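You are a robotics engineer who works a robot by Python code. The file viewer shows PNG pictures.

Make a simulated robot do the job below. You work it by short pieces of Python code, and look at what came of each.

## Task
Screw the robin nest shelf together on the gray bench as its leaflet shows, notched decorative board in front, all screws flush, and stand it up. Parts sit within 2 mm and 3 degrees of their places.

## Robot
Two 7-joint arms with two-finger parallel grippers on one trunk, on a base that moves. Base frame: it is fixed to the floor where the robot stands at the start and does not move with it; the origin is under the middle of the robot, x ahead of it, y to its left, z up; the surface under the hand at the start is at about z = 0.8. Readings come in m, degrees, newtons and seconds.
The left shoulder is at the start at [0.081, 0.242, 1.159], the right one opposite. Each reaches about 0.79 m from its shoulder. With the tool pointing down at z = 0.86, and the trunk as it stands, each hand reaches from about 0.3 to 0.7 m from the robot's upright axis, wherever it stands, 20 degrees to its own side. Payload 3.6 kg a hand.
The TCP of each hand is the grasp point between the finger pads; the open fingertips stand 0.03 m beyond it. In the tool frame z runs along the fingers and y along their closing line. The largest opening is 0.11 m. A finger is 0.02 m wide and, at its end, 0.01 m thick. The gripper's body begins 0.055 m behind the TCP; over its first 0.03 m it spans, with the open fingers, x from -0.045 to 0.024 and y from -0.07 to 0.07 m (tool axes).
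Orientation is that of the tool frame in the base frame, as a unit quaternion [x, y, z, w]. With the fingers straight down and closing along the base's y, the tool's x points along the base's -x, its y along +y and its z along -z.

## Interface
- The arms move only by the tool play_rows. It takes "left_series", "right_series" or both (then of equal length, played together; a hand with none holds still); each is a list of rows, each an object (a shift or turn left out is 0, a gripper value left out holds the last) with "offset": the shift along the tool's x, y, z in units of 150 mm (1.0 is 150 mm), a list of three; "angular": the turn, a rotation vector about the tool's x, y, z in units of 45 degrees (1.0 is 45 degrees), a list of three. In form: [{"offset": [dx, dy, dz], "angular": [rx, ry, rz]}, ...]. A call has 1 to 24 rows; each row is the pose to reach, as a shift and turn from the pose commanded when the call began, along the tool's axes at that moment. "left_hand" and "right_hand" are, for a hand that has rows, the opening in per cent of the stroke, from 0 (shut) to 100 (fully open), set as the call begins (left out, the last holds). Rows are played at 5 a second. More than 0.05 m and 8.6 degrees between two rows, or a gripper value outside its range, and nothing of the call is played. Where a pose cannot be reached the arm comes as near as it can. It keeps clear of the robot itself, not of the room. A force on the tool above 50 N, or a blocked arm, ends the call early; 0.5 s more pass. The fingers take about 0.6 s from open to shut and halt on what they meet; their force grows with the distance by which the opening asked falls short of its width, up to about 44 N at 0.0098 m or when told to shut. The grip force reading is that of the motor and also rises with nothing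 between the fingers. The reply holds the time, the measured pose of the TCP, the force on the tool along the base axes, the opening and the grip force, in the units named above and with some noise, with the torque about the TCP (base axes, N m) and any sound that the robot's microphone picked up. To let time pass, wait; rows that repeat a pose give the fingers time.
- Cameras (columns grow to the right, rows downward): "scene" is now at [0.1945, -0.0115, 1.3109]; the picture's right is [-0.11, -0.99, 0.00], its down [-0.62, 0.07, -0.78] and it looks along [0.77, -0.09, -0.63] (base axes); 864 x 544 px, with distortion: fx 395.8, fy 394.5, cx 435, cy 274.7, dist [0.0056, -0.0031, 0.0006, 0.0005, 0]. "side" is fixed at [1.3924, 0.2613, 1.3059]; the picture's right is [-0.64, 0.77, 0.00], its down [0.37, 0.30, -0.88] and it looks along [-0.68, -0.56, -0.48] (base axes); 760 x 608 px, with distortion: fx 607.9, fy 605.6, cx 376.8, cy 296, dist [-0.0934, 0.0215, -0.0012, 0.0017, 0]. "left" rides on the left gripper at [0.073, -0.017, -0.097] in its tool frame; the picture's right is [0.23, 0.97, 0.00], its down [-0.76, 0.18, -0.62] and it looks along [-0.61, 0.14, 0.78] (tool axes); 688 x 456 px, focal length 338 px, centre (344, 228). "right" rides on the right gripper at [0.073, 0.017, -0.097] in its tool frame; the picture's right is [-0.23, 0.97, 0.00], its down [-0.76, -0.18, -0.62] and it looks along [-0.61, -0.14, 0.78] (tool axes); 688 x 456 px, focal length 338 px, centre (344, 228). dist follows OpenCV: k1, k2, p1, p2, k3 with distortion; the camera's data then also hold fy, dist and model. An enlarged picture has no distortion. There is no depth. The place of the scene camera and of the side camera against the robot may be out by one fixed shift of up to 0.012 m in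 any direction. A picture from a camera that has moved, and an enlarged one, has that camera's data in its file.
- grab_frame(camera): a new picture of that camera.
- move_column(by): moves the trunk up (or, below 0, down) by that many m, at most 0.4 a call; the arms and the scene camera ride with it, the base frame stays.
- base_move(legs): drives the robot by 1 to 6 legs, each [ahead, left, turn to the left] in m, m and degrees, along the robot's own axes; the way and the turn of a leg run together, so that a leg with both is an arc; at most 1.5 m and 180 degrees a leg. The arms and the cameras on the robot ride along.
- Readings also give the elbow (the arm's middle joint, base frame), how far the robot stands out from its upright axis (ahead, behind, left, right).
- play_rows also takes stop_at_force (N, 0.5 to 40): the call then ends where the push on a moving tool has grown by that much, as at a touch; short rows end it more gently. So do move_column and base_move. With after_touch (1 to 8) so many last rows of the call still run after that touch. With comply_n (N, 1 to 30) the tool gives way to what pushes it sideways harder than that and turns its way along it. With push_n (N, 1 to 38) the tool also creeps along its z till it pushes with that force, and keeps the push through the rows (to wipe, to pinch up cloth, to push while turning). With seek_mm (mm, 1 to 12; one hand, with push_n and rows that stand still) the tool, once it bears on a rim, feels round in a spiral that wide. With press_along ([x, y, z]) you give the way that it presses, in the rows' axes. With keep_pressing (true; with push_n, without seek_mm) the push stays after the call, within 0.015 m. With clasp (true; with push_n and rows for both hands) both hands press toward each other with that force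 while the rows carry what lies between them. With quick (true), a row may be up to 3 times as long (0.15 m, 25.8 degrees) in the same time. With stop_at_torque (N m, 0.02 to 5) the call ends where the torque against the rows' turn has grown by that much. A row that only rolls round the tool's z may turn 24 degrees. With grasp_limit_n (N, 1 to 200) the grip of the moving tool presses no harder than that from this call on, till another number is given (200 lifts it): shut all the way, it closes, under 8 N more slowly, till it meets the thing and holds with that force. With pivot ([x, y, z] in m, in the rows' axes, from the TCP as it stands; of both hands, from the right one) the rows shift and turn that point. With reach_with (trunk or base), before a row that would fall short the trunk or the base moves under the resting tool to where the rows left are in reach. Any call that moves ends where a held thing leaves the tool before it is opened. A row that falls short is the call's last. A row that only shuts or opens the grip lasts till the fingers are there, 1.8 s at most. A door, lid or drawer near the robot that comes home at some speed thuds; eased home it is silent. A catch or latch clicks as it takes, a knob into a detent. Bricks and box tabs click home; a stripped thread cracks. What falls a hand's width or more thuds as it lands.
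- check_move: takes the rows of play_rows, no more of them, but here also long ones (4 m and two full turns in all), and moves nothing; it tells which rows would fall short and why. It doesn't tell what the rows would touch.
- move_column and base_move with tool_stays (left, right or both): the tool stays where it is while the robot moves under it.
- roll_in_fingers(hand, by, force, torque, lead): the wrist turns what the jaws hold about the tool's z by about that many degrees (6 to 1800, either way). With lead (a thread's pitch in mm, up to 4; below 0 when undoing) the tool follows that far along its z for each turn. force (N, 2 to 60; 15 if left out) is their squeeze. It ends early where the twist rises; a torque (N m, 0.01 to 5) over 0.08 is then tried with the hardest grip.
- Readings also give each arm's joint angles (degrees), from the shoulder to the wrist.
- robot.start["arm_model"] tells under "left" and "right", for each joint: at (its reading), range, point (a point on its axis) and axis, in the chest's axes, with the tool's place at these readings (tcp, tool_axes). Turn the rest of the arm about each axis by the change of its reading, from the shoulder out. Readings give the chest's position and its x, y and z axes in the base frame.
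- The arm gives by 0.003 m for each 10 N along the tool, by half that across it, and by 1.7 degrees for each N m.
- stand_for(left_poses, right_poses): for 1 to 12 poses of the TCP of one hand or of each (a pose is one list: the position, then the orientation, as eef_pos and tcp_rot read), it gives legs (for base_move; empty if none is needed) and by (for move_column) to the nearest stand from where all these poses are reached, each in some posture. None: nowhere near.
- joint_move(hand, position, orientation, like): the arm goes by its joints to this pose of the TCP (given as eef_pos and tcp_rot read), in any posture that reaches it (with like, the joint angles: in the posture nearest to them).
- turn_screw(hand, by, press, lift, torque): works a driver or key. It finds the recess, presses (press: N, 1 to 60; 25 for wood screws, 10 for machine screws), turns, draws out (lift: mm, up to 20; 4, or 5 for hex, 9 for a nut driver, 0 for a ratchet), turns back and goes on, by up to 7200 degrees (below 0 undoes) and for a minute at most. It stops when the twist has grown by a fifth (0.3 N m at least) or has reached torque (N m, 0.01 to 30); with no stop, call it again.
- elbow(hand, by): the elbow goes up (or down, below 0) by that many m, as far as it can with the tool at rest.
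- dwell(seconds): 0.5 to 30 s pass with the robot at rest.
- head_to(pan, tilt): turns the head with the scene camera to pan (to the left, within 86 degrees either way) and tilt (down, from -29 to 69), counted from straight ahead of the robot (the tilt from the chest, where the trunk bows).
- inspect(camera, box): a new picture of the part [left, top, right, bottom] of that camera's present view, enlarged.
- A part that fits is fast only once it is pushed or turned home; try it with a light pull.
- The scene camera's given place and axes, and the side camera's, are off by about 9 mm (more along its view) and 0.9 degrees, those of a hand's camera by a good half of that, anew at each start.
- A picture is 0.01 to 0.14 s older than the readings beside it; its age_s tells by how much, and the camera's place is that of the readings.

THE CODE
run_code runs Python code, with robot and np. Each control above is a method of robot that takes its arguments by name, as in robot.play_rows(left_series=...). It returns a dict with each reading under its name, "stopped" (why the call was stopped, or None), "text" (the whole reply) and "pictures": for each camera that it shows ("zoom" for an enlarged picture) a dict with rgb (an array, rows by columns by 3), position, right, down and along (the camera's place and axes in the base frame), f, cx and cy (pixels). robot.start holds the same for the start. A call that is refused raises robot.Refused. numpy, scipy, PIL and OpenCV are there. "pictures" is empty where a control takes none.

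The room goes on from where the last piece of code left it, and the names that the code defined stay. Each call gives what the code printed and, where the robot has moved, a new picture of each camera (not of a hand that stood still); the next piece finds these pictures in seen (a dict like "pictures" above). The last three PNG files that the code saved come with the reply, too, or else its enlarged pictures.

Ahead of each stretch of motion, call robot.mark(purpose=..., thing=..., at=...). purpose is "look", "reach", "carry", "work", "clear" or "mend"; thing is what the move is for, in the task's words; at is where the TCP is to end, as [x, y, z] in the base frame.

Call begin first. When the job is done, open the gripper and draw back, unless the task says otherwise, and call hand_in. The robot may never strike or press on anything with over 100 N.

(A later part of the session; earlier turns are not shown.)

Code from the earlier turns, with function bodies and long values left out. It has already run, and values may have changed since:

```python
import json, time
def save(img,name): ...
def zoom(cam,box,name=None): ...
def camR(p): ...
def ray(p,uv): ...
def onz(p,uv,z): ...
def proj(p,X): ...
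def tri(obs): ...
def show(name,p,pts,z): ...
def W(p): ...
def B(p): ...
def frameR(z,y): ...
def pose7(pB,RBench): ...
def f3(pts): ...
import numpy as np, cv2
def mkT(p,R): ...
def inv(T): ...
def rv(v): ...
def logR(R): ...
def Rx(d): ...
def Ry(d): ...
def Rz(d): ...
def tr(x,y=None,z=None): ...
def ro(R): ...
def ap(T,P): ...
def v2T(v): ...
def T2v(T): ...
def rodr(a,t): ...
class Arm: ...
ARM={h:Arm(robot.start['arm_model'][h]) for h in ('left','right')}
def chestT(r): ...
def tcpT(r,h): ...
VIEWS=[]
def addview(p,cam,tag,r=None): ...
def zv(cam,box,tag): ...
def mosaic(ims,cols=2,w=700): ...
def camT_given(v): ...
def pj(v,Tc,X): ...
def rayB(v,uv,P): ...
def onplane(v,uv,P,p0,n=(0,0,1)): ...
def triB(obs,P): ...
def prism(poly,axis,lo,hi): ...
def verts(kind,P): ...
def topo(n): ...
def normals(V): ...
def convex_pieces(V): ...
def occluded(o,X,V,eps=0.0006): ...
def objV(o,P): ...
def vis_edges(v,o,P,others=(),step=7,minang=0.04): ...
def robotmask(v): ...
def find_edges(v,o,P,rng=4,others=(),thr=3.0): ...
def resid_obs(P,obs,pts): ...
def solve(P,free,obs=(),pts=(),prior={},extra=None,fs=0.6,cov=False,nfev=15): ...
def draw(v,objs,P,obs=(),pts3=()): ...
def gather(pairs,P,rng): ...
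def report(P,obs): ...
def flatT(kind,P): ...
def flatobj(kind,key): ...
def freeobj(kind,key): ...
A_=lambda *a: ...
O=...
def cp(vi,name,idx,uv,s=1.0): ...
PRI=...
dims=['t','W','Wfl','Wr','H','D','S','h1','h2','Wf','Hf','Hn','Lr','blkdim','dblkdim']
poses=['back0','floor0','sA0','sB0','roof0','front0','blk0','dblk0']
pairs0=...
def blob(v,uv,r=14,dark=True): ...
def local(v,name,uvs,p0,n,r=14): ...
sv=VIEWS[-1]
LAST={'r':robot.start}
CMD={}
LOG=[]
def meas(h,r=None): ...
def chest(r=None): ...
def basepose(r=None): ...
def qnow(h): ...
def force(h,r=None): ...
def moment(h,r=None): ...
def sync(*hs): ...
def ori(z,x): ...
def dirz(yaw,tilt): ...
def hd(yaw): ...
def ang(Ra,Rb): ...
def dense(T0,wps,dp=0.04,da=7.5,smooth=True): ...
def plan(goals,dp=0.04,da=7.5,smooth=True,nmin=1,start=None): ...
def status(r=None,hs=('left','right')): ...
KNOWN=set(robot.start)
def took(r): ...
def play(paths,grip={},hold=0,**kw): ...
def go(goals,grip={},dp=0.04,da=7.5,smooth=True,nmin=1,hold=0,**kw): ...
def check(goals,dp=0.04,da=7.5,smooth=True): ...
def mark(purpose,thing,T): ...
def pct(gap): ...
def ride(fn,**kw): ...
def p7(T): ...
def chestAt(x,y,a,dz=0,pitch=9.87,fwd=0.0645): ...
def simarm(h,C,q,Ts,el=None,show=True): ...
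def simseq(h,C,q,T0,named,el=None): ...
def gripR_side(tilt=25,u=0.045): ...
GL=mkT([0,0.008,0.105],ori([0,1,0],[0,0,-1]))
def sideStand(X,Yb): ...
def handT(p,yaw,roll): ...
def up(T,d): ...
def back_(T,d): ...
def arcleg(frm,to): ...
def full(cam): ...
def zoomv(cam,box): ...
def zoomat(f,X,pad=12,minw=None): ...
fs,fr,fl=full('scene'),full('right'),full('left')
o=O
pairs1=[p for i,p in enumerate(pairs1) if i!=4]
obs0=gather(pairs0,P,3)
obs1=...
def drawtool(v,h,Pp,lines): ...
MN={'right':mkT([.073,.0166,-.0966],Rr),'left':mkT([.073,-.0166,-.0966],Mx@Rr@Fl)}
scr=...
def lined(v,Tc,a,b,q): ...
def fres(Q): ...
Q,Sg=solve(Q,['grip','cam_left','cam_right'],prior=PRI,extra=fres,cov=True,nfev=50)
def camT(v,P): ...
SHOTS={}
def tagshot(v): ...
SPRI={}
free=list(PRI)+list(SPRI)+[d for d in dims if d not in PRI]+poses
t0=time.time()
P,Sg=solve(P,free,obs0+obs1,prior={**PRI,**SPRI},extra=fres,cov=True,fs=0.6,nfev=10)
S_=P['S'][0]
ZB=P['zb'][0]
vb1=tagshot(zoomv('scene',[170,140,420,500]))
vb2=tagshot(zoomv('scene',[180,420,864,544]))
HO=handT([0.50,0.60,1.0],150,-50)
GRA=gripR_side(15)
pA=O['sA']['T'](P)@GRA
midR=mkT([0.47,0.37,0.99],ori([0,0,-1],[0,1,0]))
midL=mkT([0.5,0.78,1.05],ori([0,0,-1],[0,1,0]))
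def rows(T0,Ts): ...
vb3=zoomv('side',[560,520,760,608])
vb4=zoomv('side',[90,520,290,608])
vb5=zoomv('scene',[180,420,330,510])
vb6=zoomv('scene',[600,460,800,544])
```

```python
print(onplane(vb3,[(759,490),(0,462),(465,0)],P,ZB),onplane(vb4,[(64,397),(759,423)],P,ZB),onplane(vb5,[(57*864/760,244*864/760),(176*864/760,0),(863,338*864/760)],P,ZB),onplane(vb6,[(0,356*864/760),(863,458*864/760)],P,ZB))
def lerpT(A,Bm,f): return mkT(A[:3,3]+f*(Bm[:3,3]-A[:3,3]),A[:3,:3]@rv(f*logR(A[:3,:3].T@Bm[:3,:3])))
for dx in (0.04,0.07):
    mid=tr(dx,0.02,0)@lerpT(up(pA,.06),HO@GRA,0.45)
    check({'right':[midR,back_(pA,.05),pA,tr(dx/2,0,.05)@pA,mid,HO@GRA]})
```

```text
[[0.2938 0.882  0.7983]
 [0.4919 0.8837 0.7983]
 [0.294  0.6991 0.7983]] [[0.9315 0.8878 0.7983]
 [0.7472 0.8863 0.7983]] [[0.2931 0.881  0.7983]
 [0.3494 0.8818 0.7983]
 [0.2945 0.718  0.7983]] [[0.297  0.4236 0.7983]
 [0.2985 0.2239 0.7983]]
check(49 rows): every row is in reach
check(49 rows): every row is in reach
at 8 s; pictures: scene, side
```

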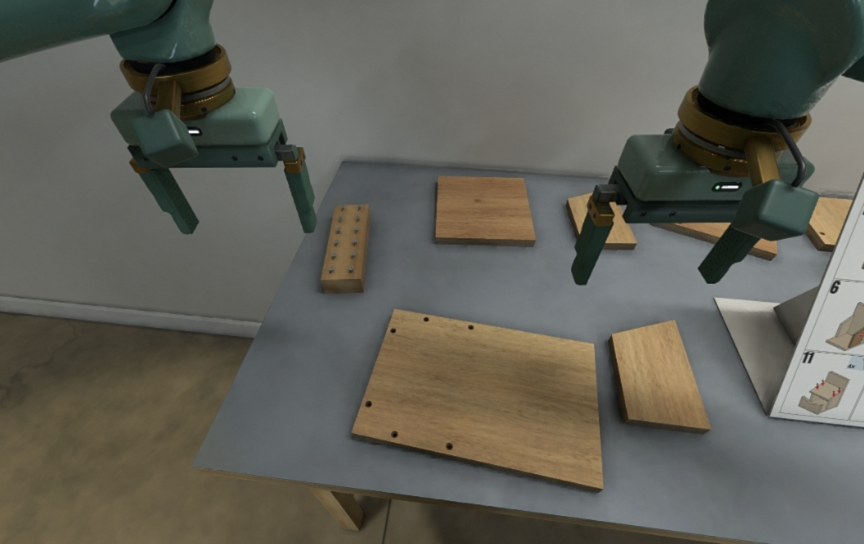

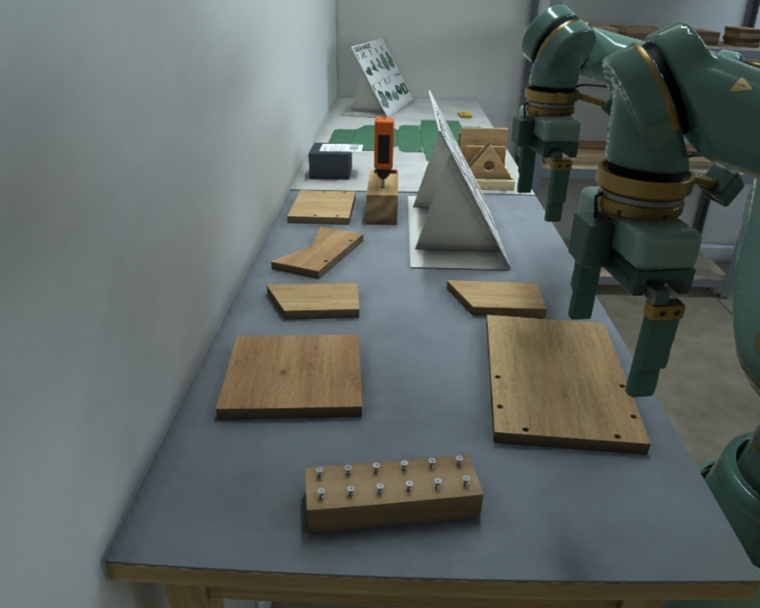

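```python
P['bench0']=A_(.2933,.8815,0.0095); P['benchdim']=A_(.638,1.135)
col = r'''
def boxV(x0,x1,y0,y1,z0,z1): return prism([(x0,y0),(x1,y0),(x1,y1),(x0,y1)],2,z0,z1)
def gripV(h,gap):
    g=gap/2;cy=-.017 if h=='left' else .017
    return [boxV(-.01,.01,g,g+.011,0,.03),boxV(-.01,.01,-g-.011,-g,0,.03),boxV(-.011,.011,g,g+.017,-.06,0),boxV(-.011,.011,-g-.017,-g,-.06,0),boxV(-.024,.024,-.06,.06,-.11,-.055),boxV(-.045,0,-.02,.02,-.1,-.055),boxV(.06,.1,cy-.02,cy+.02,-.13,-.088),boxV(-.042,.042,-.042,.042,-.15,-.11),boxV(-.052,.052,-.052,.052,-.24,-.15)]
def samp(V,n=7):
    k=len(V)//2;s=np.linspace(0,1,n)[:,None];E=[V[i]+s*(V[j]-V[i]) for i,j,_,_ in topo(k)];return np.concatenate(E)
def sdist(X,V):
    out=np.full(len(X),9.)
    for Vc in convex_pieces(V):
        N=normals(Vc);pts=np.array([Vc[0],Vc[1],Vc[2],Vc[3],Vc[0],Vc[4]]);d=X@N.T-(N*pts).sum(1);m=d.max(1)
        out=np.minimum(out,np.where(m>0,np.minimum(np.linalg.norm(np.maximum(d,0),axis=1),m*1.73),m))
    return out
def vdist(As,Bs,n=9):
    best=9
    for a in As:
        for b in Bs:
            if np.linalg.norm(a.mean(0)-b.mean(0))-np.linalg.norm(a-a.mean(0),axis=1).max()-np.linalg.norm(b-b.mean(0),axis=1).max()>best: continue
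            best=min(best,sdist(samp(a,n),b).min(),sdist(samp(b,n),a).min())
    return best
def at_(T,Vs): return [ap(T,V) for V in Vs]
def statics():
    Tb=O['bench']['T'](P);a,b=P['benchdim']
    return {'bench':[ap(Tb,boxV(0,a,-b,0,-.03,0))],'wall':[ap(Tb,boxV(a+.003,a+.1,-1.5,.6,-.3,.9))],'leaflet':[prism([(.8,.438),(1.064,.59),(1.064,.597),(.8,.636)],1,-.215,.205)],'blk':[ap(O['blk']['T'](P),boxV(-.09,.09,-.03,.03,0,.044))],'dblk':[objV(O['dblk'],P)]}
def clear(Ts,Vs,others,label=''):
    Ts=Ts if isinstance(Ts,list) else [Ts];res={}
    for k,Bs in others.items():
        d=[vdist(at_(T,Vs),Bs) for T in Ts];res[k]='%d@%d'%(round(min(d)*1000),int(np.argmin(d)))
    print('clear',label,len(Ts),res)
def armclear(h,q=None,C=None,others=None):
    Pp=ap(chest() if C is None else C,ARM[h].fk(qnow(h) if q is None else q)[1]);s=np.linspace(0,1,12)[:,None];X=np.r_[Pp[1]+s*(Pp[3]-Pp[1]),Pp[3]+s*(Pp[5]-Pp[3])]
    return {k:round((min(sdist(X,V).min() for V in Bs)-.05)*1000) for k,Bs in (others or statics()).items()}
'''
open('col.py','w').write(col); exec(col)
ST=statics()
mid=tr(.05,0.02,0)@lerpT(up(pA,.06),HO@GRA,0.45)
pth=plan({'right':[tr(.025,0,.05)@pA,mid,HO@GRA]},start={'right':pA})['right']
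sV=[ap(inv(GRA),verts('side',P))]
waitL=back_(HO@GL,.10)
clear(pth,gripV('right',.095)+sV,{'L':at_(waitL,gripV('left',.045)),'leaflet':ST['leaflet'],'back':[objV(O['back'],P)]})
clear(HO@GRA,gripV('right',.11),{'L':at_(HO@GL,gripV('left',.045))})
p1=plan({'right':[midR,back_(pA,.05)],'left':[midL,waitL]})
clear(p1['right'],gripV('right',.11),ST); print([round(vdist(at_(a,gripV('right',.11)),at_(b,gripV('left',.11))),2) for a,b in zip(p1['right'],p1['left'])])
check({'right':[midR,back_(pA,.05)],'left':[midL,waitL]})
```

```text
clear  22 {'L': '33@17', 'leaflet': '63@0', 'back': '28@0'}
clear  1 {'L': '39@0'}
clear  30 {'bench': '50@29', 'wall': '396@13', 'leaflet': '64@29', 'blk': '326@0', 'dblk': '351@26'}
[np.float64(0.24), np.float64(0.25), np.float64(0.25), np.float64(0.25), np.float64(0.26), np.float64(0.26), np.float64(0.26), np.float64(0.25), np.float64(0.24), np.float64(0.24), np.float64(0.24), np.float64(0.24), np.float64(0.25), np.float64(0.25), np.float64(0.26), np.float64(0.26), np.float64(0.27), np.float64(0.26), np.float64(0.26), np.float64(0.25), np.float64(0.25), np.float64(0.25), np.float64(0.25), np.float64(0.25), np.float64(0.25), np.float64(0.25), np.float64(0.25), np.float64(0.25), np.float64(0.25), np.float64(0.25)]
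check(30 rows): every row is in reach
at 8 s; pictures: scene, side
```

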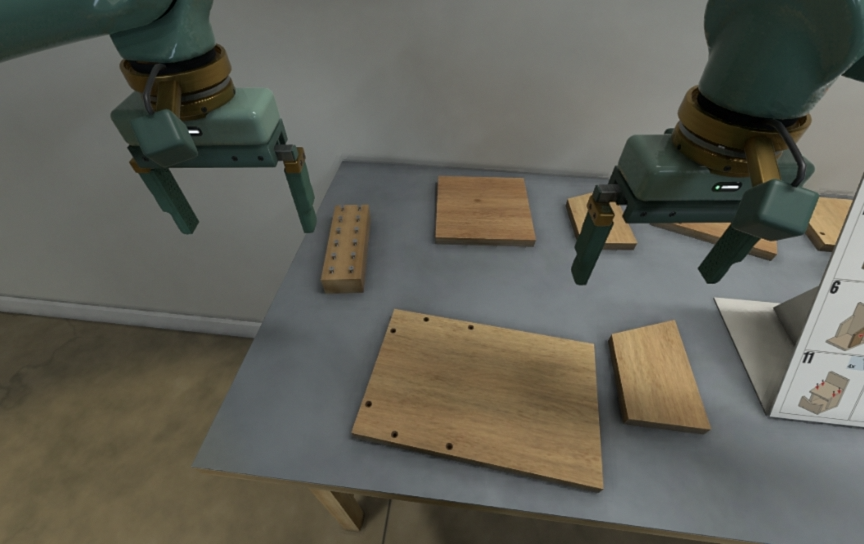

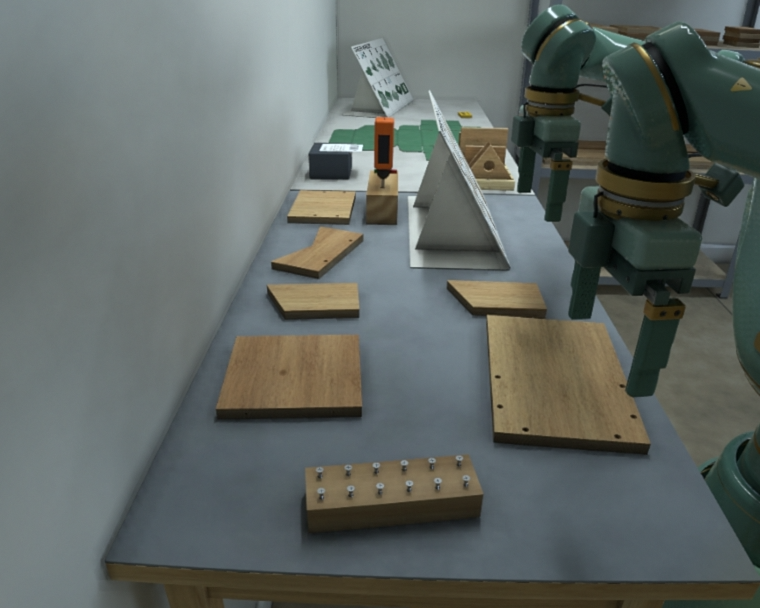

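```python
mark('reach','side board',pA)
r=go({'right':[midR,back_(pA,.05)],'left':[midL,waitL]},grip={'left':pct(.045)}); status(); print(armclear('right'))
def toolc(h,f=None):
    f=f or full(h); return camT_given(f)@inv(MN[h])
for h in ('left','right'): print(h,T2v(inv(CMD[h])@toolc(h))*1000,T2v(inv(CMD[h])@meas(h))*1000)
```

```text
> left joints allow a turn about the tool's z of: [190.0, -220.0]
  > right joints allow a turn about the tool's z of: [260.0, -110.0]
  > left joints allow a turn about the tool's z of: [80.0, -300.0]
  > right joints allow a turn about the tool's z of: [140.0, -230.0]
 L p=[0.4353 0.6988 1.076 ] z=[-0.324 -0.558 -0.764] x=[ 0.866 -0.499 -0.002] F=[-0.1  0.3 -0.3] M=[-0.01 -0.    0.02] gap=0.0444 gf=0.0 q=[79, 25, -46, 93, 160, -135, -97] err=[-0.   0.8 -0. ] mm 0.24 deg
 R p=[0.4297 0.3306 0.8801] z=[ 0.26   0.001 -0.966] x=[ 0.966 -0.006  0.26 ] F=[ 0.2 -0.1 -0.6] M=[-0.04  0.    0.02] gap=0.1098 gf=0.1 q=[61, 69, -69, 135, -156, 101, 42] err=[-0.6 -1.3 -0.1] mm 0.17 deg
{'bench': 215, 'wall': 509, 'leaflet': 165, 'blk': 459, 'dblk': 396}
left [-1.0736 -2.3545 -0.6892 -1.028  -2.023  -1.3267] [-0.4391 -0.5595 -0.4585 -3.51   -1.1299 -1.9034]
right [-2.9441  1.2219 -0.2816 -0.4178 -1.4806  1.2549] [-0.5826  1.3008 -0.1003  2.376   1.1266  1.215 ]
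at 15 s; pictures: scene, right, left, side
```

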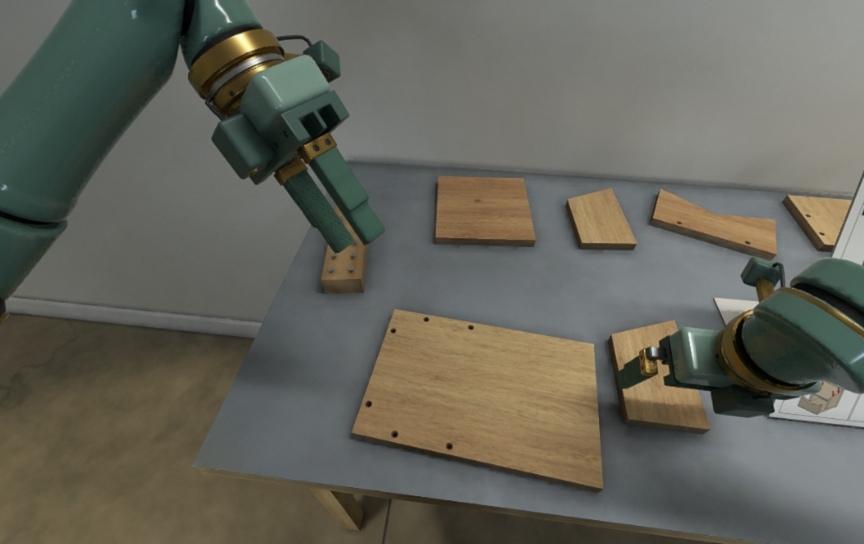

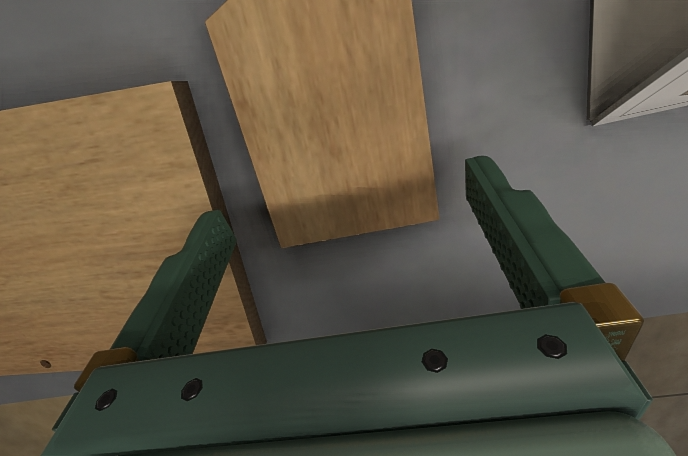

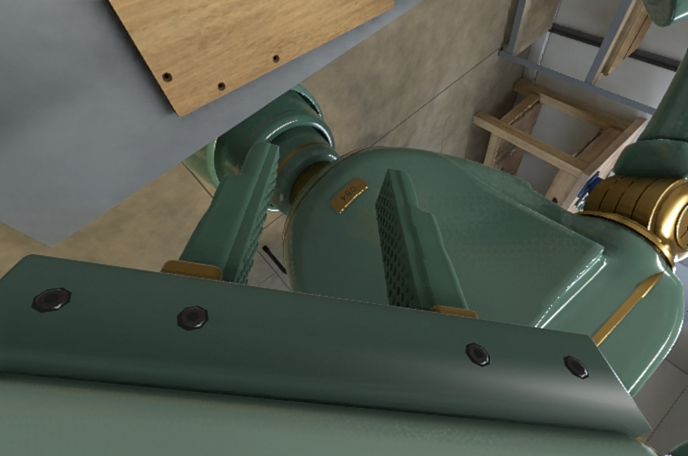

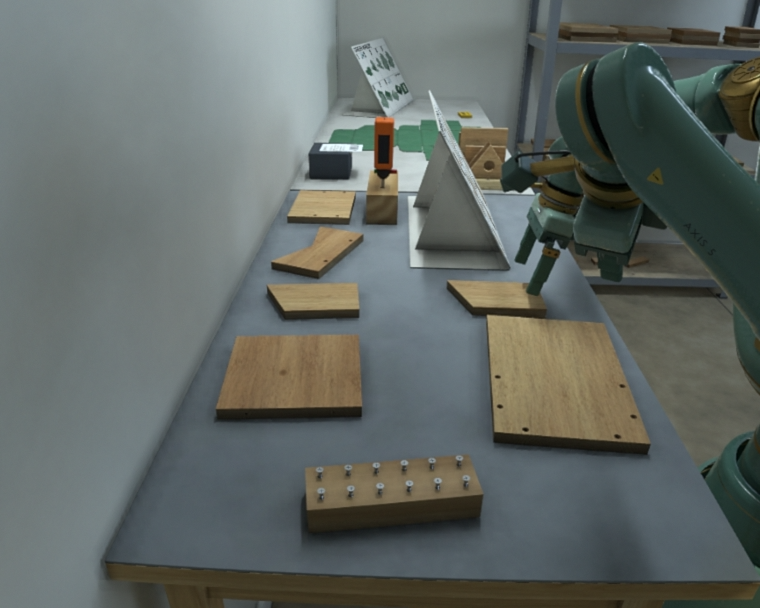

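```python
_full,_zoomv=full,zoomv
def full(cam): return tagshot(_full(cam))
def zoomv(cam,box): return tagshot(_zoomv(cam,box))
def fitshot(pairs,rngs=(14,6,3),Pp=None):
    Q=dict(Pp or P); ks=sorted({v['shot'] for v,_ in pairs if 'shot' in v}); pr={k:(np.zeros(6),SPRI[k][1]*3) for k in ks}
    for rng in rngs:
        ob=gather(pairs,Q,rng); Q=solve(Q,ks,ob,prior=pr,fs=max(.6,rng/4))
    report(Q,ob); return Q,ob,ks
fr,fl=full('right'),full('left')
pairs2=[(zoomv('right',[170,0,470,260]),[o['sA'],o['back']]),(zoomv('right',[0,70,280,380]),[o['back'],o['sA']]),(zoomv('left',[90,0,420,130]),[o['back']])]
Q,obs2,ks=fitshot(pairs2)
for k in ks: print(k,Q[k]*1000)
for h,f in (('right',fr),('left',fl)):
    Tt=camT(f,Q)@inv(MN[h]@v2T(P['cam_'+h])); print(h,'true-reading (bench axes)',(Tt[:3,3]-meas(h)[:3,3])*1000,'true-cam',(Tt[:3,3]-toolc(h,f)[:3,3])*1000,'true-cmd',(Tt[:3,3]-CMD[h][:3,3])*1000,logR(Tt[:3,:3]@CMD[h][:3,:3].T)*57.3)
print(B(LAST['r']['left_elbow']),B(LAST['r']['right_elbow']))
save(mosaic([draw(v,ob,P) for v,ob in pairs2],3,600),'a1.png')
```

```text
ri:251/0.11 ri:267/0.10 le:101/0.07
shot7_right [-1.9103 -2.6941 -1.5084 -0.3017  0.8515 -1.7136]
shot8_left [-0.4418 -0.7059 -0.453   0.6089 -1.3766  0.4909]
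right true-reading (bench axes) [ 1.0331  1.1028 -0.0082] true-cam [3.3606 1.0132 0.4278] true-cmd [ 0.4384 -0.1952 -0.0621] [-0.0067  0.0957  0.0348]
left true-reading (bench axes) [ 1.1125  1.7222 -1.5907] true-cam [ 0.9003  0.0857 -0.6135] true-cmd [ 1.0939  2.5682 -1.5991] [ 0.0299  0.0674 -0.0548]
[0.3035 0.9622 1.0728] [0.2671 0.0668 1.0817]
at 15 s; pictures: a1.png
```

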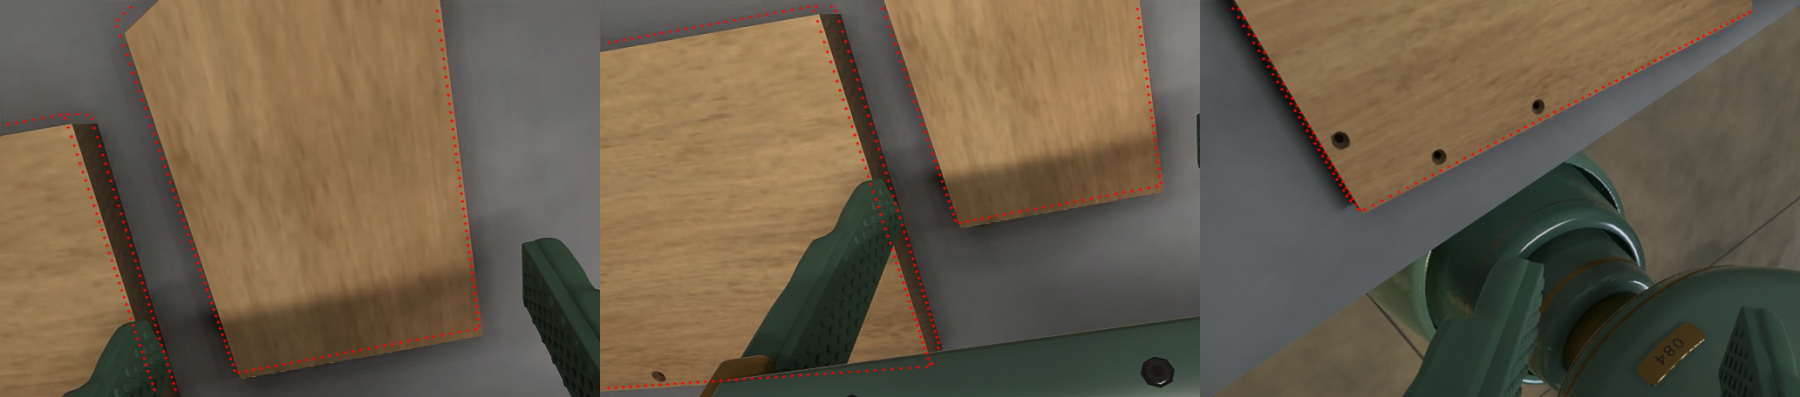

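```python
def took(r):
    LAST['r']=r;LOG.append({k:v for k,v in r.items() if k!='pictures'})
    if r['stopped']: print('STOPPED:',r['stopped'])
    for l in r['text'].split('\n'):
        if l.split(':')[0] not in KNOWN and 'joints allow' not in l: print('  >',l)
    return r
def grip(h,gap,n=1,**kw): return play({h:[CMD[h]]*n},{h:pct(gap)},**kw)
mark('reach','side board',pA)
r=go({'right':pA},dp=0.018); status(hs=['right'])
r=grip('right',0); status(hs=['right'])
if r['right_finger_gap']>0.088 and abs(force('right')).max()<10:
    mark('carry','side board',HO@GRA)
    r=go({'right':[tr(.025,0,.05)@pA,mid,HO@GRA]},dp=0.035); status()
```

```text
R p=[0.4429 0.3327 0.8321] z=[ 0.258  0.    -0.966] x=[ 0.966 -0.006  0.258] F=[ 0.2 -0.4 -0.3] M=[-0.03 -0.    0.02] gap=0.1098 gf=0.1 q=[56, 66, -71, 129, -159, 94, 44] err=[-0.3  0.8  0.2] mm 0.11 deg
  > left_mean force: [0.02, 0.21, 0.15]
  > right_mean force: [0.15, -0.32, 0.21]
 R p=[0.4408 0.3325 0.832 ] z=[ 0.254  0.    -0.967] x=[ 0.967 -0.007  0.254] F=[ 1.  -0.2  0. ] M=[-0.01  0.01  0.01] gap=0.0948 gf=44.1 q=[56, 66, -71, 129, -159, 94, 44] err=[-2.4  0.6  0.1] mm 0.35 deg
 L p=[0.4356 0.6989 1.076 ] z=[-0.323 -0.559 -0.764] x=[ 0.868 -0.497 -0.003] F=[-0.5 -0.7 -0.5] M=[-0.03  0.01  0.02] gap=0.0444 gf=0.1 q=[79, 26, -46, 93, 160, -135, -97] err=[ 0.3  0.9 -0. ] mm 0.33 deg
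 R p=[0.4379 0.5693 0.9858] z=[ 0.15   0.771 -0.619] x=[-0.937  0.311  0.161] F=[0.3 0.2 0. ] M=[-0.02 -0.05 -0.01] gap=0.0948 gf=44.0 q=[87, 51, -86, 128, -121, 45, -79] err=[-1.8 -0.7  0.5] mm 0.39 deg
at 23 s; pictures: scene, right, side
```

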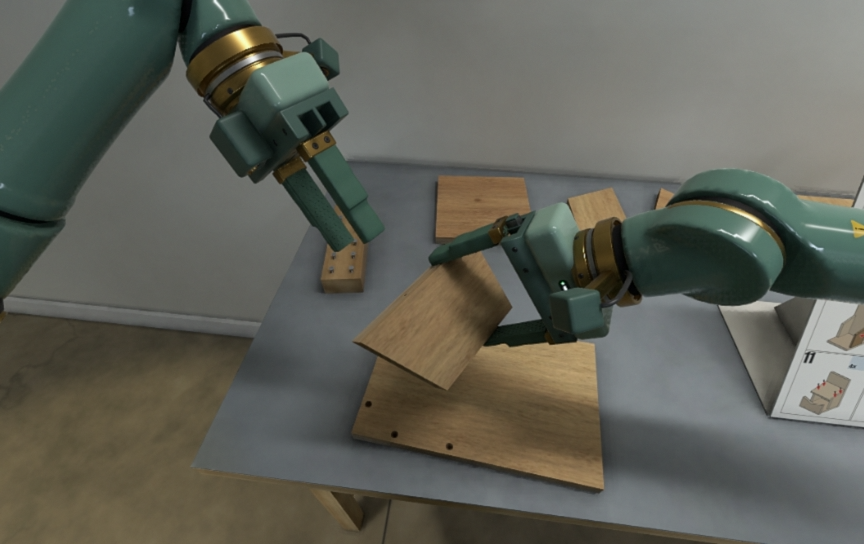

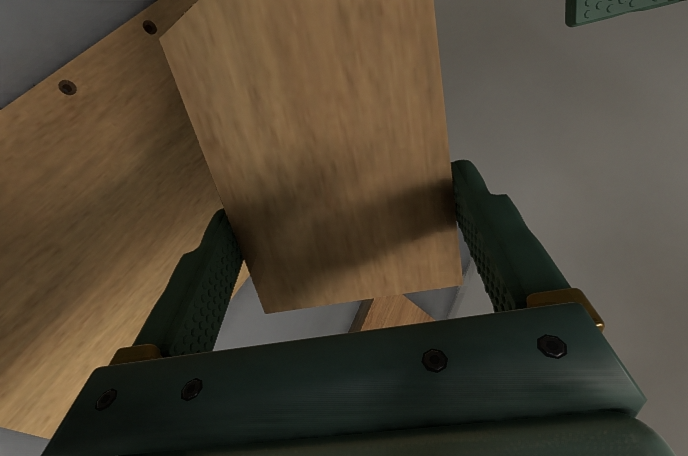

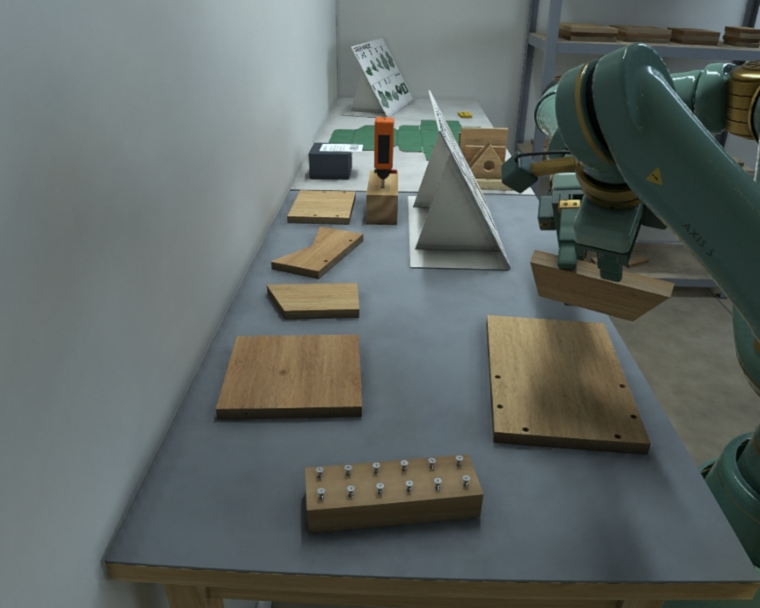

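```python
HS=A_(.0013,.0013,.0013,.0025,.0025,.0025)
for k in SPRI:
    if 'scene' not in k: SPRI[k]=(np.zeros(6),HS)
def tagshot(v):
    if v['cam']!='side':
        key=(v['cam'],)+tuple(np.round(np.r_[v['position'],v['along']],4)); k=SHOTS.setdefault(key,'shot%d_%s'%(len(SHOTS),v['cam'])); v['shot']=k
        if k not in P: P[k]=np.zeros(6)
        SPRI[k]=(np.zeros(6),HS if v['cam']!='scene' else A_(.001,.001,.001,.0015,.0015,.0015))
    return v
def inview(f,X):
    Tc=camT(f,P);uv=pj(f,Tc,X);h,w=f['rgb'].shape[:2];c=(X-Tc[:3,3])@Tc[:3,2]
    return ((uv[:,0]>0)&(uv[:,0]<w)&(uv[:,1]>0)&(uv[:,1]<h)&(c>.03))
def shoot(cam,targets,objs,f=None):
    f=f or full(cam);out=[]
    for tg in targets:
        X=samp(objV(tg,P)) if isinstance(tg,dict) else np.array(tg,float);m=inview(f,X)
        if m.sum()>=min(6,len(X)): out.append((zoomat(f,X[m],pad=14),objs))
    return out
def fit(pairs,keys,sig=None,rngs=(14,6,3),extra=None,pic='a1.png',cols=3,w=620,pts=(),prior={}):
    global P
    ks=sorted({v['shot'] for v,_ in pairs if 'shot' in v}); pr={k:SPRI[k] for k in ks}
    for k in keys: pr[k]=(P[k].copy(),(A_(.01,.01,.01,.05,.05,.05) if len(P[k])==6 else np.full(len(P[k]),.02)) if sig is None else sig)
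    pr.update(prior)
    for rng in rngs:
        ob=gather(pairs,P,rng); P,Sg=solve(P,ks+keys,ob,pts,prior=pr,fs=max(.6,rng/4),cov=True,extra=extra)
    report(P,ob)
    for k in ks: print(' ',k,(P[k]*1000).round(1),'+-',(Sg[k]*1000).round(1))
    for k in keys: print(' ',k,(P[k]*1000).round(2),'+-',(Sg[k]*1000).round(2))
    if pic: save(mosaic([draw(v,o_,P) for v,o_ in pairs],cols,w),pic)
    return ob
def truetool(h,v): return camT(v,P)@inv(MN[h]@v2T(P['cam_'+h]))
def dT(A,Bm): return 'dp %s mm, dr %s deg'%(((A[:3,3]-Bm[:3,3])*1000).round(2),np.degrees(logR(A[:3,:3]@Bm[:3,:3].T)).round(2))
NOBJ=[0]
def newobj(kind,T0):
    NOBJ[0]+=1;key='%s_%d'%(kind,NOBJ[0]);P[key]=np.zeros(6);c=ap(T0,verts(kind,P).mean(0))
    return dict(kind=kind,key=key,T0=T0,T=lambda P:tr(c+P[key][:3])@ro(rv(P[key][3:]))@tr(-c)@T0)
ob_=newobj('side',HO)
stat=[o['back'],o['floor'],o['sB'],o['blk']]
pairs=shoot('scene',[ob_,o['floor'],o['back']],[ob_]+stat)+shoot('side',[ob_],[ob_]+stat)+shoot('right',[ob_],[ob_]+stat)+shoot('left',[ob_,o['back']],[ob_]+stat)
obsH=fit(pairs,[ob_['key']],cols=4,w=480)
vr=[v for v,_ in pairs if v['cam']=='right'][0]; vl=[v for v,_ in pairs if v['cam']=='left'][0]
print('R true-cmd',dT(truetool('right',vr),CMD['right']),'true-read',dT(truetool('right',vr),meas('right'))); print('L true-cmd',dT(truetool('left',vl),CMD['left']),'true-read',dT(truetool('left',vl),meas('left')))
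```

```text
sc:359/0.18 sc:168/0.13 sc:363/0.23 si:296/0.21 ri:207/0.17 le:153/0.17 le:211/0.17
  shot10_right [-1.9 -0.6 -1.1 -3.   1.1 -0.8] +- [0.2 0.1 0.1 0.5 0.7 0.9]
  shot11_left [-0.7  1.1 -0.2  5.  -0.1  1.4] +- [0.2 0.2 0.4 0.8 0.8 0.5]
  shot9_scene [ 0.1 -0.1 -0.2  0.   0.   0.3] +- [0.2 0.1 0.1 0.2 0.3 0.2]
  side_1 [-2.07  0.22  0.11  3.91 -5.61 -0.69] +- [0.04 0.08 0.05 0.46 0.41 0.42]
R true-cmd dp [-2.07 -0.29  0.39] mm, dr [ 0.09 -0.64 -0.07] deg true-read dp [-0.29  0.41 -0.13] mm, dr [ 0.03 -0.26 -0.08] deg
L true-cmd dp [ 0.57  3.41 -1.11] mm, dr [-0.07 -0.06  0.23] deg true-read dp [ 0.31  2.52 -1.11] mm, dr [ 0.02 -0.31  0.03] deg
at 23 s; pictures: a1.png
```

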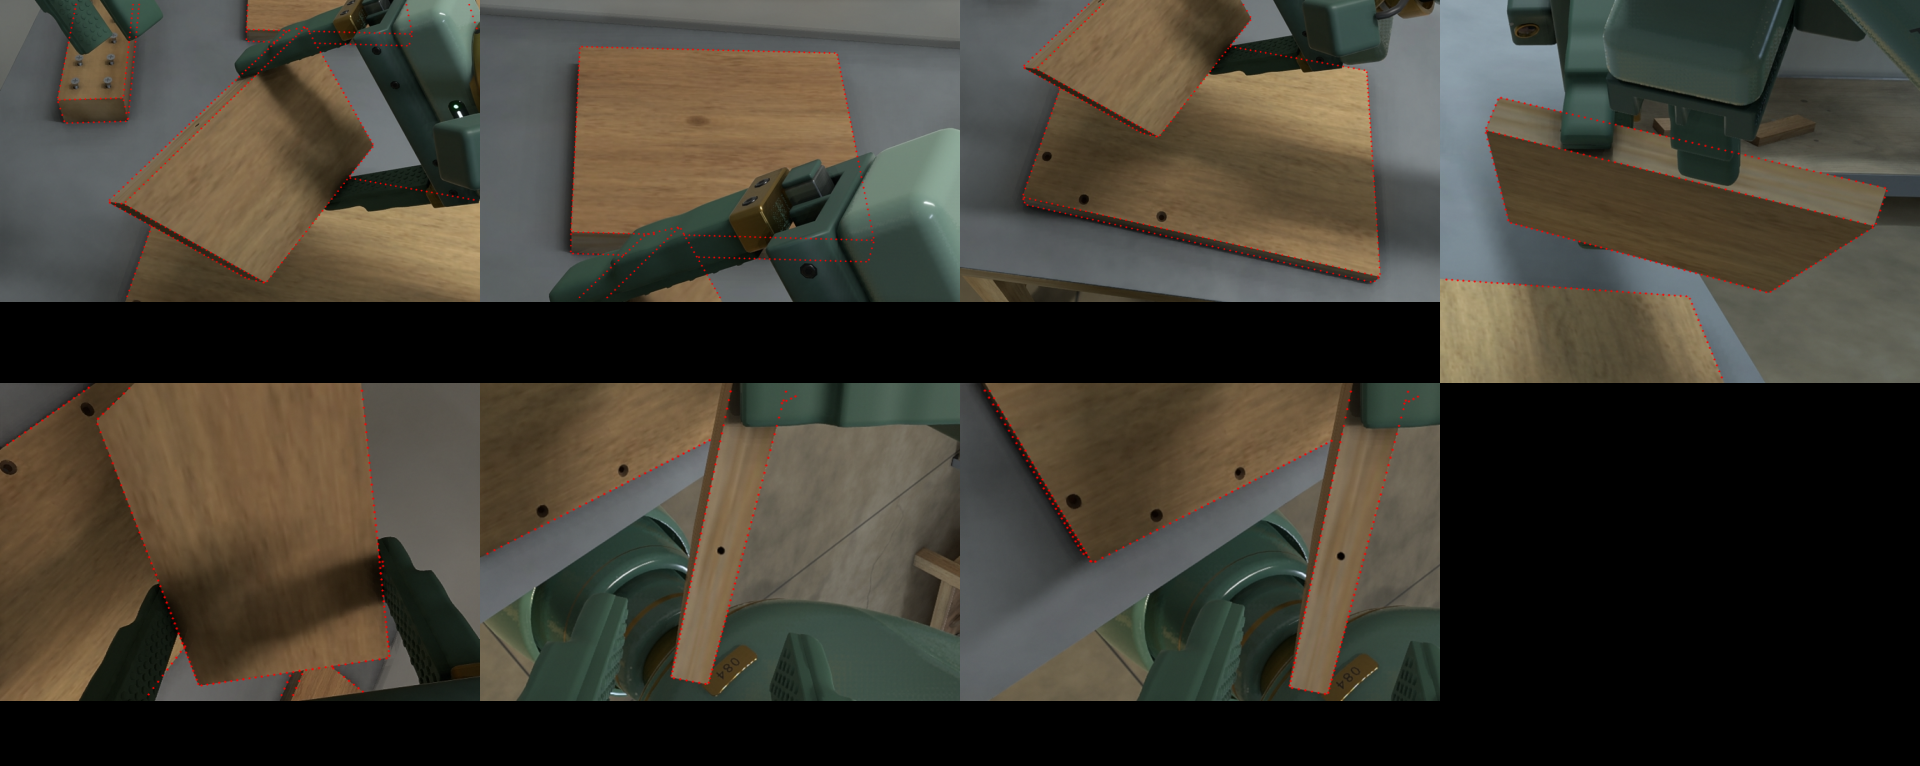

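```python
CAL=[(pairs2,obs2),(pairs,obsH)]; CALKEYS=[ob_['key']]
Tside=ob_['T'](P)
tgt=CMD['left']@inv(truetool('left',vl))@Tside@GL
mark('reach','side board',tgt)
r=go({'left':tgt},dp=0.025); status(hs=['left'])
r=grip('left',0); status()
```

```text
L p=[0.399  0.6404 1.0004] z=[-0.32  -0.549 -0.772] x=[ 0.867 -0.499 -0.004] F=[-0.2  0.6  0. ] M=[ 0.04 -0.    0.02] gap=0.0444 gf=0.1 q=[65, 20, -46, 103, 142, -128, -96] err=[-1.1  1.1 -0.3] mm 0.48 deg
  > left_mean force: [0.45, -0.05, 0.06]
  > right_mean force: [-0.4, 0.16, -0.14]
 L p=[0.3988 0.6406 0.9999] z=[-0.32  -0.55  -0.772] x=[ 0.868 -0.497 -0.005] F=[2.2 1.  0. ] M=[0.03 0.04 0.06] gap=0.0166 gf=44.1 q=[65, 20, -46, 103, 142, -128, -96] err=[-1.4  1.3 -0.8] mm 0.63 deg
 R p=[0.438  0.5691 0.9855] z=[ 0.15   0.772 -0.617] x=[-0.936  0.311  0.162] F=[-0.9  0.3 -0.6] M=[ 0.02 -0.04  0.03] gap=0.0948 gf=44.4 q=[87, 51, -86, 128, -121, 45, -79] err=[-1.7 -0.9  0.2] mm 0.39 deg
at 25 s; pictures: scene, left, side
```

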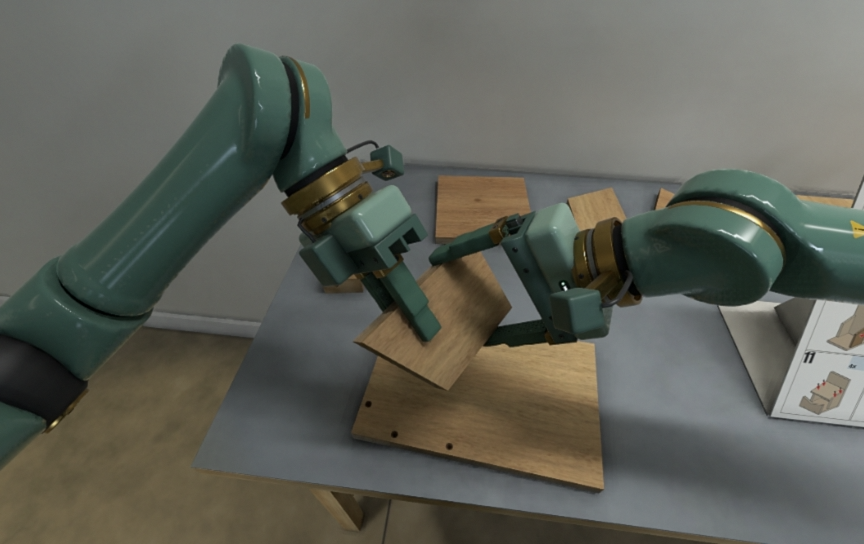

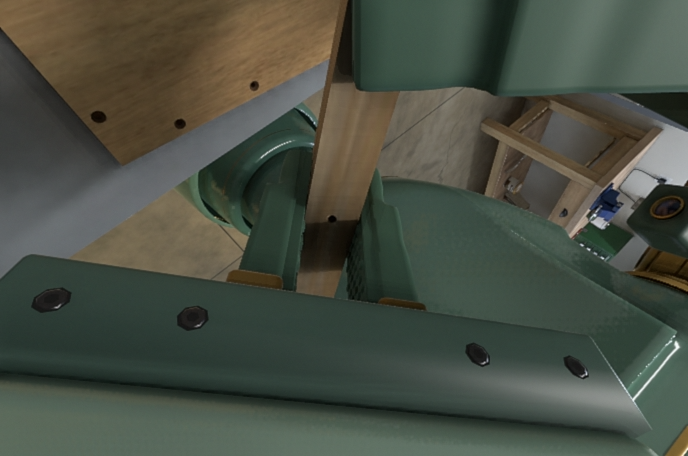

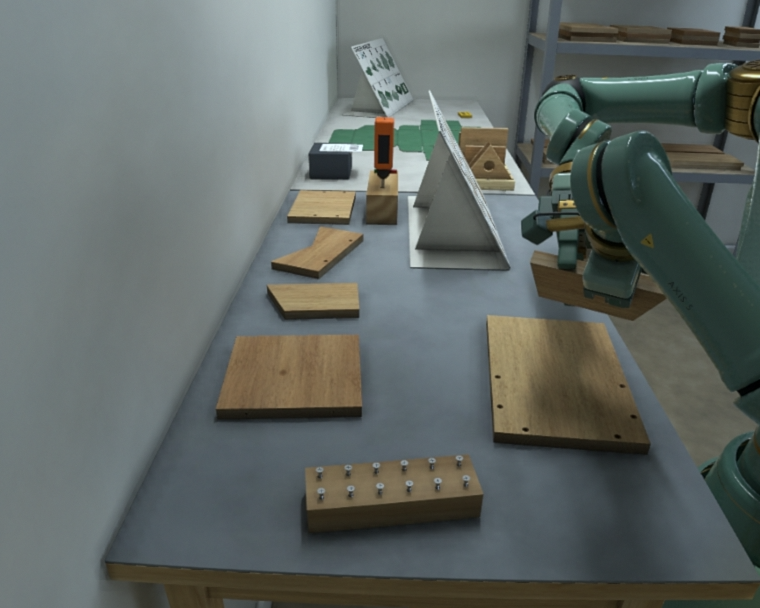

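```python
def simarm(h,C,q,Ts,el=None,show=True,gain=0.0,lim=0.3):
    A=ARM[h];sg=1 if h=='left' else -1;Ci=inv(C);out=[];q=np.array(q,float);mid=A.rng.mean(1);half=(A.rng[:,1]-A.rng[:,0])/2
    def null(q,Pp,Ax):
        u=(q-mid)/half;return -lim*u**15-gain*u
    for T in Ts:
        q,e=A.ik(Ci@T,q,it=9,null=null,margin=2);out.append((q.copy(),e,ap(C,A.fk(q)[1])))
    if show:
        Q=np.array([o[0] for o in out]);print(h[0].upper(),'err %.3f'%max(o[1] for o in out),'end',q.round().astype(int).tolist(),'min',Q.min(0).round().astype(int).tolist(),'max',Q.max(0).round().astype(int).tolist(),'elbow',out[-1][2][3].round(2),'wrist',out[-1][2][5].round(2))
    return q,out
for g_,l_ in ((0,0),(0,.3),(.03,.3),(.1,.3)):
    print(g_,l_)
    q,_=simarm('right',chest(),LOG[1]['right_joint angles'],p1['right'],gain=g_,lim=l_); simarm('right',chest(),[56,66,-71,129,-159,94,44],pth,gain=g_,lim=l_); simarm('left',chest(),LOG[1]['left_joint angles'],p1['left'],gain=g_,lim=l_)
print('actual R [61,69,-69,135,-156,101,42] [87,51,-86,128,-121,45,-79] L [79,25,-46,93,160,-135,-97]', B(LAST['r']['left_elbow']))
```

```text
0 0
R err 0.000 end [60, 69, -67, 135, -156, 103, 41] min [60, 48, -88, 116, -156, 103, -144] max [110, 69, -67, 135, -119, 120, 41] elbow [0.27 0.07 1.08] wrist [0.38 0.33 1.06]
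R err 0.002 end [89, 51, -89, 128, -120, 43, -78] min [62, 51, -89, 128, -162, 43, -78] max [89, 66, -68, 133, -120, 100, 39] elbow [0.36 0.14 1.12] wrist [0.41 0.42 1.1 ]
L err 0.010 end [74, 21, -38, 93, 162, -148, -85] min [70, 18, -83, 91, 139, -162, -85] max [105, 39, -29, 98, 162, -123, 95] elbow [0.31 0.94 1.05] wrist [0.5  0.8  1.22]
0 0.3
R err 0.000 end [77, 70, -86, 135, -152, 95, 48] min [77, 48, -89, 116, -152, 95, -144] max [111, 70, -80, 135, -118, 117, 48] elbow [0.28 0.06 1.11] wrist [0.38 0.33 1.06]
R err 0.000 end [110, 48, -113, 128, -118, 27, -64] min [65, 48, -113, 128, -159, 27, -64] max [110, 67, -72, 133, -118, 98, 41] elbow [0.37 0.15 1.19] wrist [0.41 0.42 1.1 ]
L err 0.000 end [81, 27, -50, 93, 159, -130, -101] min [80, 27, -84, 91, 135, -134, -101] max [106, 39, -47, 98, 159, -123, 95] elbow [0.3  0.97 1.08] wrist [0.5  0.8  1.22]
0.03 0.3
R err 0.000 end [76, 70, -85, 135, -152, 96, 48] min [76, 48, -92, 116, -152, 96, -144] max [112, 70, -83, 135, -118, 116, 48] elbow [0.28 0.06 1.11] wrist [0.38 0.33 1.06]
R err 0.000 end [92, 50, -93, 128, -119, 41, -76] min [64, 50, -93, 128, -160, 41, -76] max [92, 67, -72, 133, -119, 98, 40] elbow [0.36 0.14 1.13] wrist [0.41 0.42 1.1 ]
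L err 0.000 end [83, 28, -52, 93, 158, -127, -104] min [82, 28, -84, 91, 134, -130, -104] max [106, 39, -51, 98, 158, -122, 95] elbow [0.3  0.97 1.09] wrist [0.5  0.8  1.22]
0.1 0.3
R err 0.000 end [68, 70, -76, 135, -154, 99, 45] min [68, 48, -97, 116, -154, 99, -143] max [115, 70, -76, 135, -115, 115, 45] elbow [0.27 0.06 1.09] wrist [0.38 0.33 1.06]
R err 0.000 end [79, 50, -77, 128, -122, 51, -84] min [64, 50, -83, 128, -161, 51, -84] max [79, 67, -72, 133, -122, 98, 40] elbow [0.36 0.14 1.08] wrist [0.41 0.42 1.1 ]
L err 0.000 end [83, 29, -53, 93, 158, -126, -104] min [83, 29, -85, 91, 134, -127, -104] max [107, 39, -53, 98, 158, -119, 94] elbow [0.3  0.97 1.09] wrist [0.5  0.8  1.22]
actual R [61,69,-69,135,-156,101,42] [87,51,-86,128,-121,45,-79] L [79,25,-46,93,160,-135,-97] [0.2859 0.9289 1.0032]
at 25 s; pictures: none, as the robot has not moved
```

```python
def simseq(h,C,q,T0,named,others=None,held=None,gap=.11):
    for nm,w in named:
        Ts=plan({h:w},start={h:T0})[h];print('%-8s'%nm,end=' ');q,o_=simarm(h,C,q,Ts,lim=0.05);T0=Ts[-1]
        ot=others or ST;cl=[armclear(h,x[0],C,ot) for x in o_[::2]+o_[-1:]];gc={k:round(1000*min(vdist(at_(T,gripV(h,gap)+(held or [])),Bs,5) for T in Ts[::2]+Ts[-1:])) for k,Bs in ot.items()}
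        print('         arm',{k:min(c[k] for c in cl) for k in cl[0] if min(c[k] for c in cl)<100},'hand',{k:v for k,v in gc.items() if v<100})
    return q,T0
TB=O['bench']['T'](P)
def sideStand(x): return TB@mkT([x,0.012,S_],ori([0,-1,0],[-1,0,0]))
XF=0.222; XN=XF-0.1676
GRB=gripR_side(38); pB=O['sB']['T'](P)@GRB
q,T=simseq('right',chest(),qnow('right'),CMD['right'],[('off',[back_(CMD['right'],.04)]),('preB',[back_(pB,.05)]),('B',[pB]),('ho',[up(pB,.06),HO@GRB])])
q,T=simseq('left',chest(),qnow('left'),CMD['left'],[('far',[up(sideStand(XF)@GL,.05),up(sideStand(XF)@GL,.012)]),('up',[up(sideStand(XF)@GL,.07),waitL]),('ho',[HO@GL]),('near',[up(sideStand(XN)@GL,.05),sideStand(XN)@GL])],gap=.02)
```

```text
off      R err 0.000 end [90, 57, -85, 132, -112, 46, -85] min [90, 57, -85, 132, -112, 46, -85] max [90, 57, -85, 132, -112, 46, -85] elbow [0.34 0.11 1.13] wrist [0.41 0.39 1.13]
         arm {} hand {}
preB     R err 0.000 end [69, 42, -65, 78, -155, 68, 22] min [63, 42, -84, 78, -158, 39, -78] max [87, 62, -64, 131, -115, 68, 22] elbow [0.36 0.17 1.04] wrist [0.6  0.34 1.02]
         arm {'leaflet': 38} hand {'bench': 41, 'leaflet': 71}
B        R err 0.000 end [69, 34, -65, 62, -151, 58, 19] min [69, 34, -65, 62, -154, 58, 19] max [69, 38, -65, 70, -151, 63, 21] elbow [0.37 0.21 1.03] wrist [0.63 0.34 0.98]
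         arm {'leaflet': 34} hand {'bench': 2, 'leaflet': 75}
ho       R err 0.000 end [69, 45, -65, 109, -84, 64, -130] min [65, 37, -67, 67, -151, 39, -130] max [74, 54, -58, 109, -78, 64, 19] elbow [0.35 0.16 1.05] wrist [0.49 0.41 1.08]
         arm {'leaflet': 8} hand {'bench': 40, 'leaflet': -9}
far      L err 0.000 end [80, 30, -73, 86, 112, -117, -5] min [66, 22, -74, 86, 112, -127, -93] max [85, 34, -46, 102, 141, -117, -2] elbow [0.29 0.97 1.07] wrist [0.52 0.79 1.09]
         arm {} hand {'bench': 69, 'blk': 34}
up       L err 0.000 end [79, 25, -46, 93, 160, -136, -96] min [79, 25, -74, 88, 118, -136, -96] max [87, 34, -45, 93, 160, -121, -2] elbow [0.3  0.96 1.07] wrist [0.5  0.8  1.22]
         arm {} hand {'blk': 67}
ho       L err 0.000 end [65, 19, -45, 102, 143, -129, -97] min [65, 19, -45, 96, 143, -133, -97] max [74, 23, -45, 102, 154, -129, -96] elbow [0.29 0.93 1.  ] wrist [0.46 0.75 1.14]
         arm {} hand {}
near     L err 0.000 end [71, 48, -75, 128, 111, -118, 19] min [64, 24, -75, 106, 111, -127, -91] max [79, 52, -45, 132, 141, -115, 22] elbow [0.22 1.05 1.05] wrist [0.35 0.79 1.08]
         arm {} hand {'bench': 57}
at 25 s; pictures: none, as the robot has not moved
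```

```python
mark('clear','side board',back_(CMD['right'],.04))
r=grip('right',.11)
r=go({'right':back_(CMD['right'],.04)},dp=0.02); status()
hov=up(sideStand(XF)@GL,.012)
g={'left':[up(sideStand(XF)@GL,.06),hov],'right':[tr(0.03,0.03,0)@lerpT(CMD['right'],back_(pB,.05),.5),back_(pB,.05)]}
pp=plan(g); clear(pp['right'],gripV('right',.11),ST); clear(pp['left'],[ap(inv(GL),verts('side',P))],ST)
print([round(vdist(at_(a,gripV('right',.11)),at_(b,gripV('left',.02)+[ap(inv(GL),verts('side',P))])),3) for a,b in zip(pp['right'][:6],pp['left'])])
c=check(g)
if 'every row' in c['text']:
    mark('carry','side board',sideStand(XF)@GL); r=play(pp); status(); print(armclear('right'))
```

```text
> left_mean force: [0.46, -0.73, -0.04]
  > right_mean force: [-0.13, 0.42, 0.28]
 L p=[0.3986 0.6402 0.9989] z=[-0.321 -0.548 -0.773] x=[ 0.866 -0.499 -0.006] F=[-0.9  0.1 -1.1] M=[ 0.04 -0.01  0.01] gap=0.0166 gf=43.8 q=[65, 20, -46, 103, 142, -128, -96] err=[-1.5  0.9 -1.8] mm 0.55 deg
 R p=[0.432  0.5381 1.0103] z=[ 0.15   0.772 -0.617] x=[-0.936  0.311  0.162] F=[-0.2 -0.3 -0.9] M=[-0.01  0.05 -0.03] gap=0.1097 gf=0.1 q=[89, 58, -84, 132, -113, 46, -85] err=[-1.9 -1.   0.2] mm 0.39 deg
clear  19 {'bench': '41@18', 'wall': '192@18', 'leaflet': '75@18', 'blk': '231@7', 'dblk': '298@18'}
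clear  19 {'bench': '12@18', 'wall': '353@9', 'leaflet': '355@0', 'blk': '34@18', 'dblk': '611@0'}
[np.float64(0.037), np.float64(0.06), np.float64(0.086), np.float64(0.108), np.float64(0.13), np.float64(0.15)]
check(19 rows): every row is in reach
 L p=[0.5183 0.791  0.8971] z=[-0.001  0.004 -1.   ] x=[-0.012  1.     0.004] F=[ 0.5 -0.  -1.5] M=[-0.   -0.04  0.02] gap=0.0166 gf=43.9 q=[80, 30, -73, 86, 111, -117, -5] err=[2.1 0.4 0. ] mm 0.29 deg
 R p=[0.7167 0.3485 0.8699] z=[ 0.614  0.063 -0.787] x=[0.783 0.082 0.617] F=[ 0.1 -0.2  0.4] M=[-0.01 -0.02 -0.01] gap=0.1097 gf=0.0 q=[66, 41, -61, 78, -157, 69, 20] err=[ 1.7 -1.5  0.4] mm 0.31 deg
{'bench': 171, 'wall': 291, 'leaflet': 37, 'blk': 400, 'dblk': 317}
at 31 s; pictures: scene, right, left, side
```

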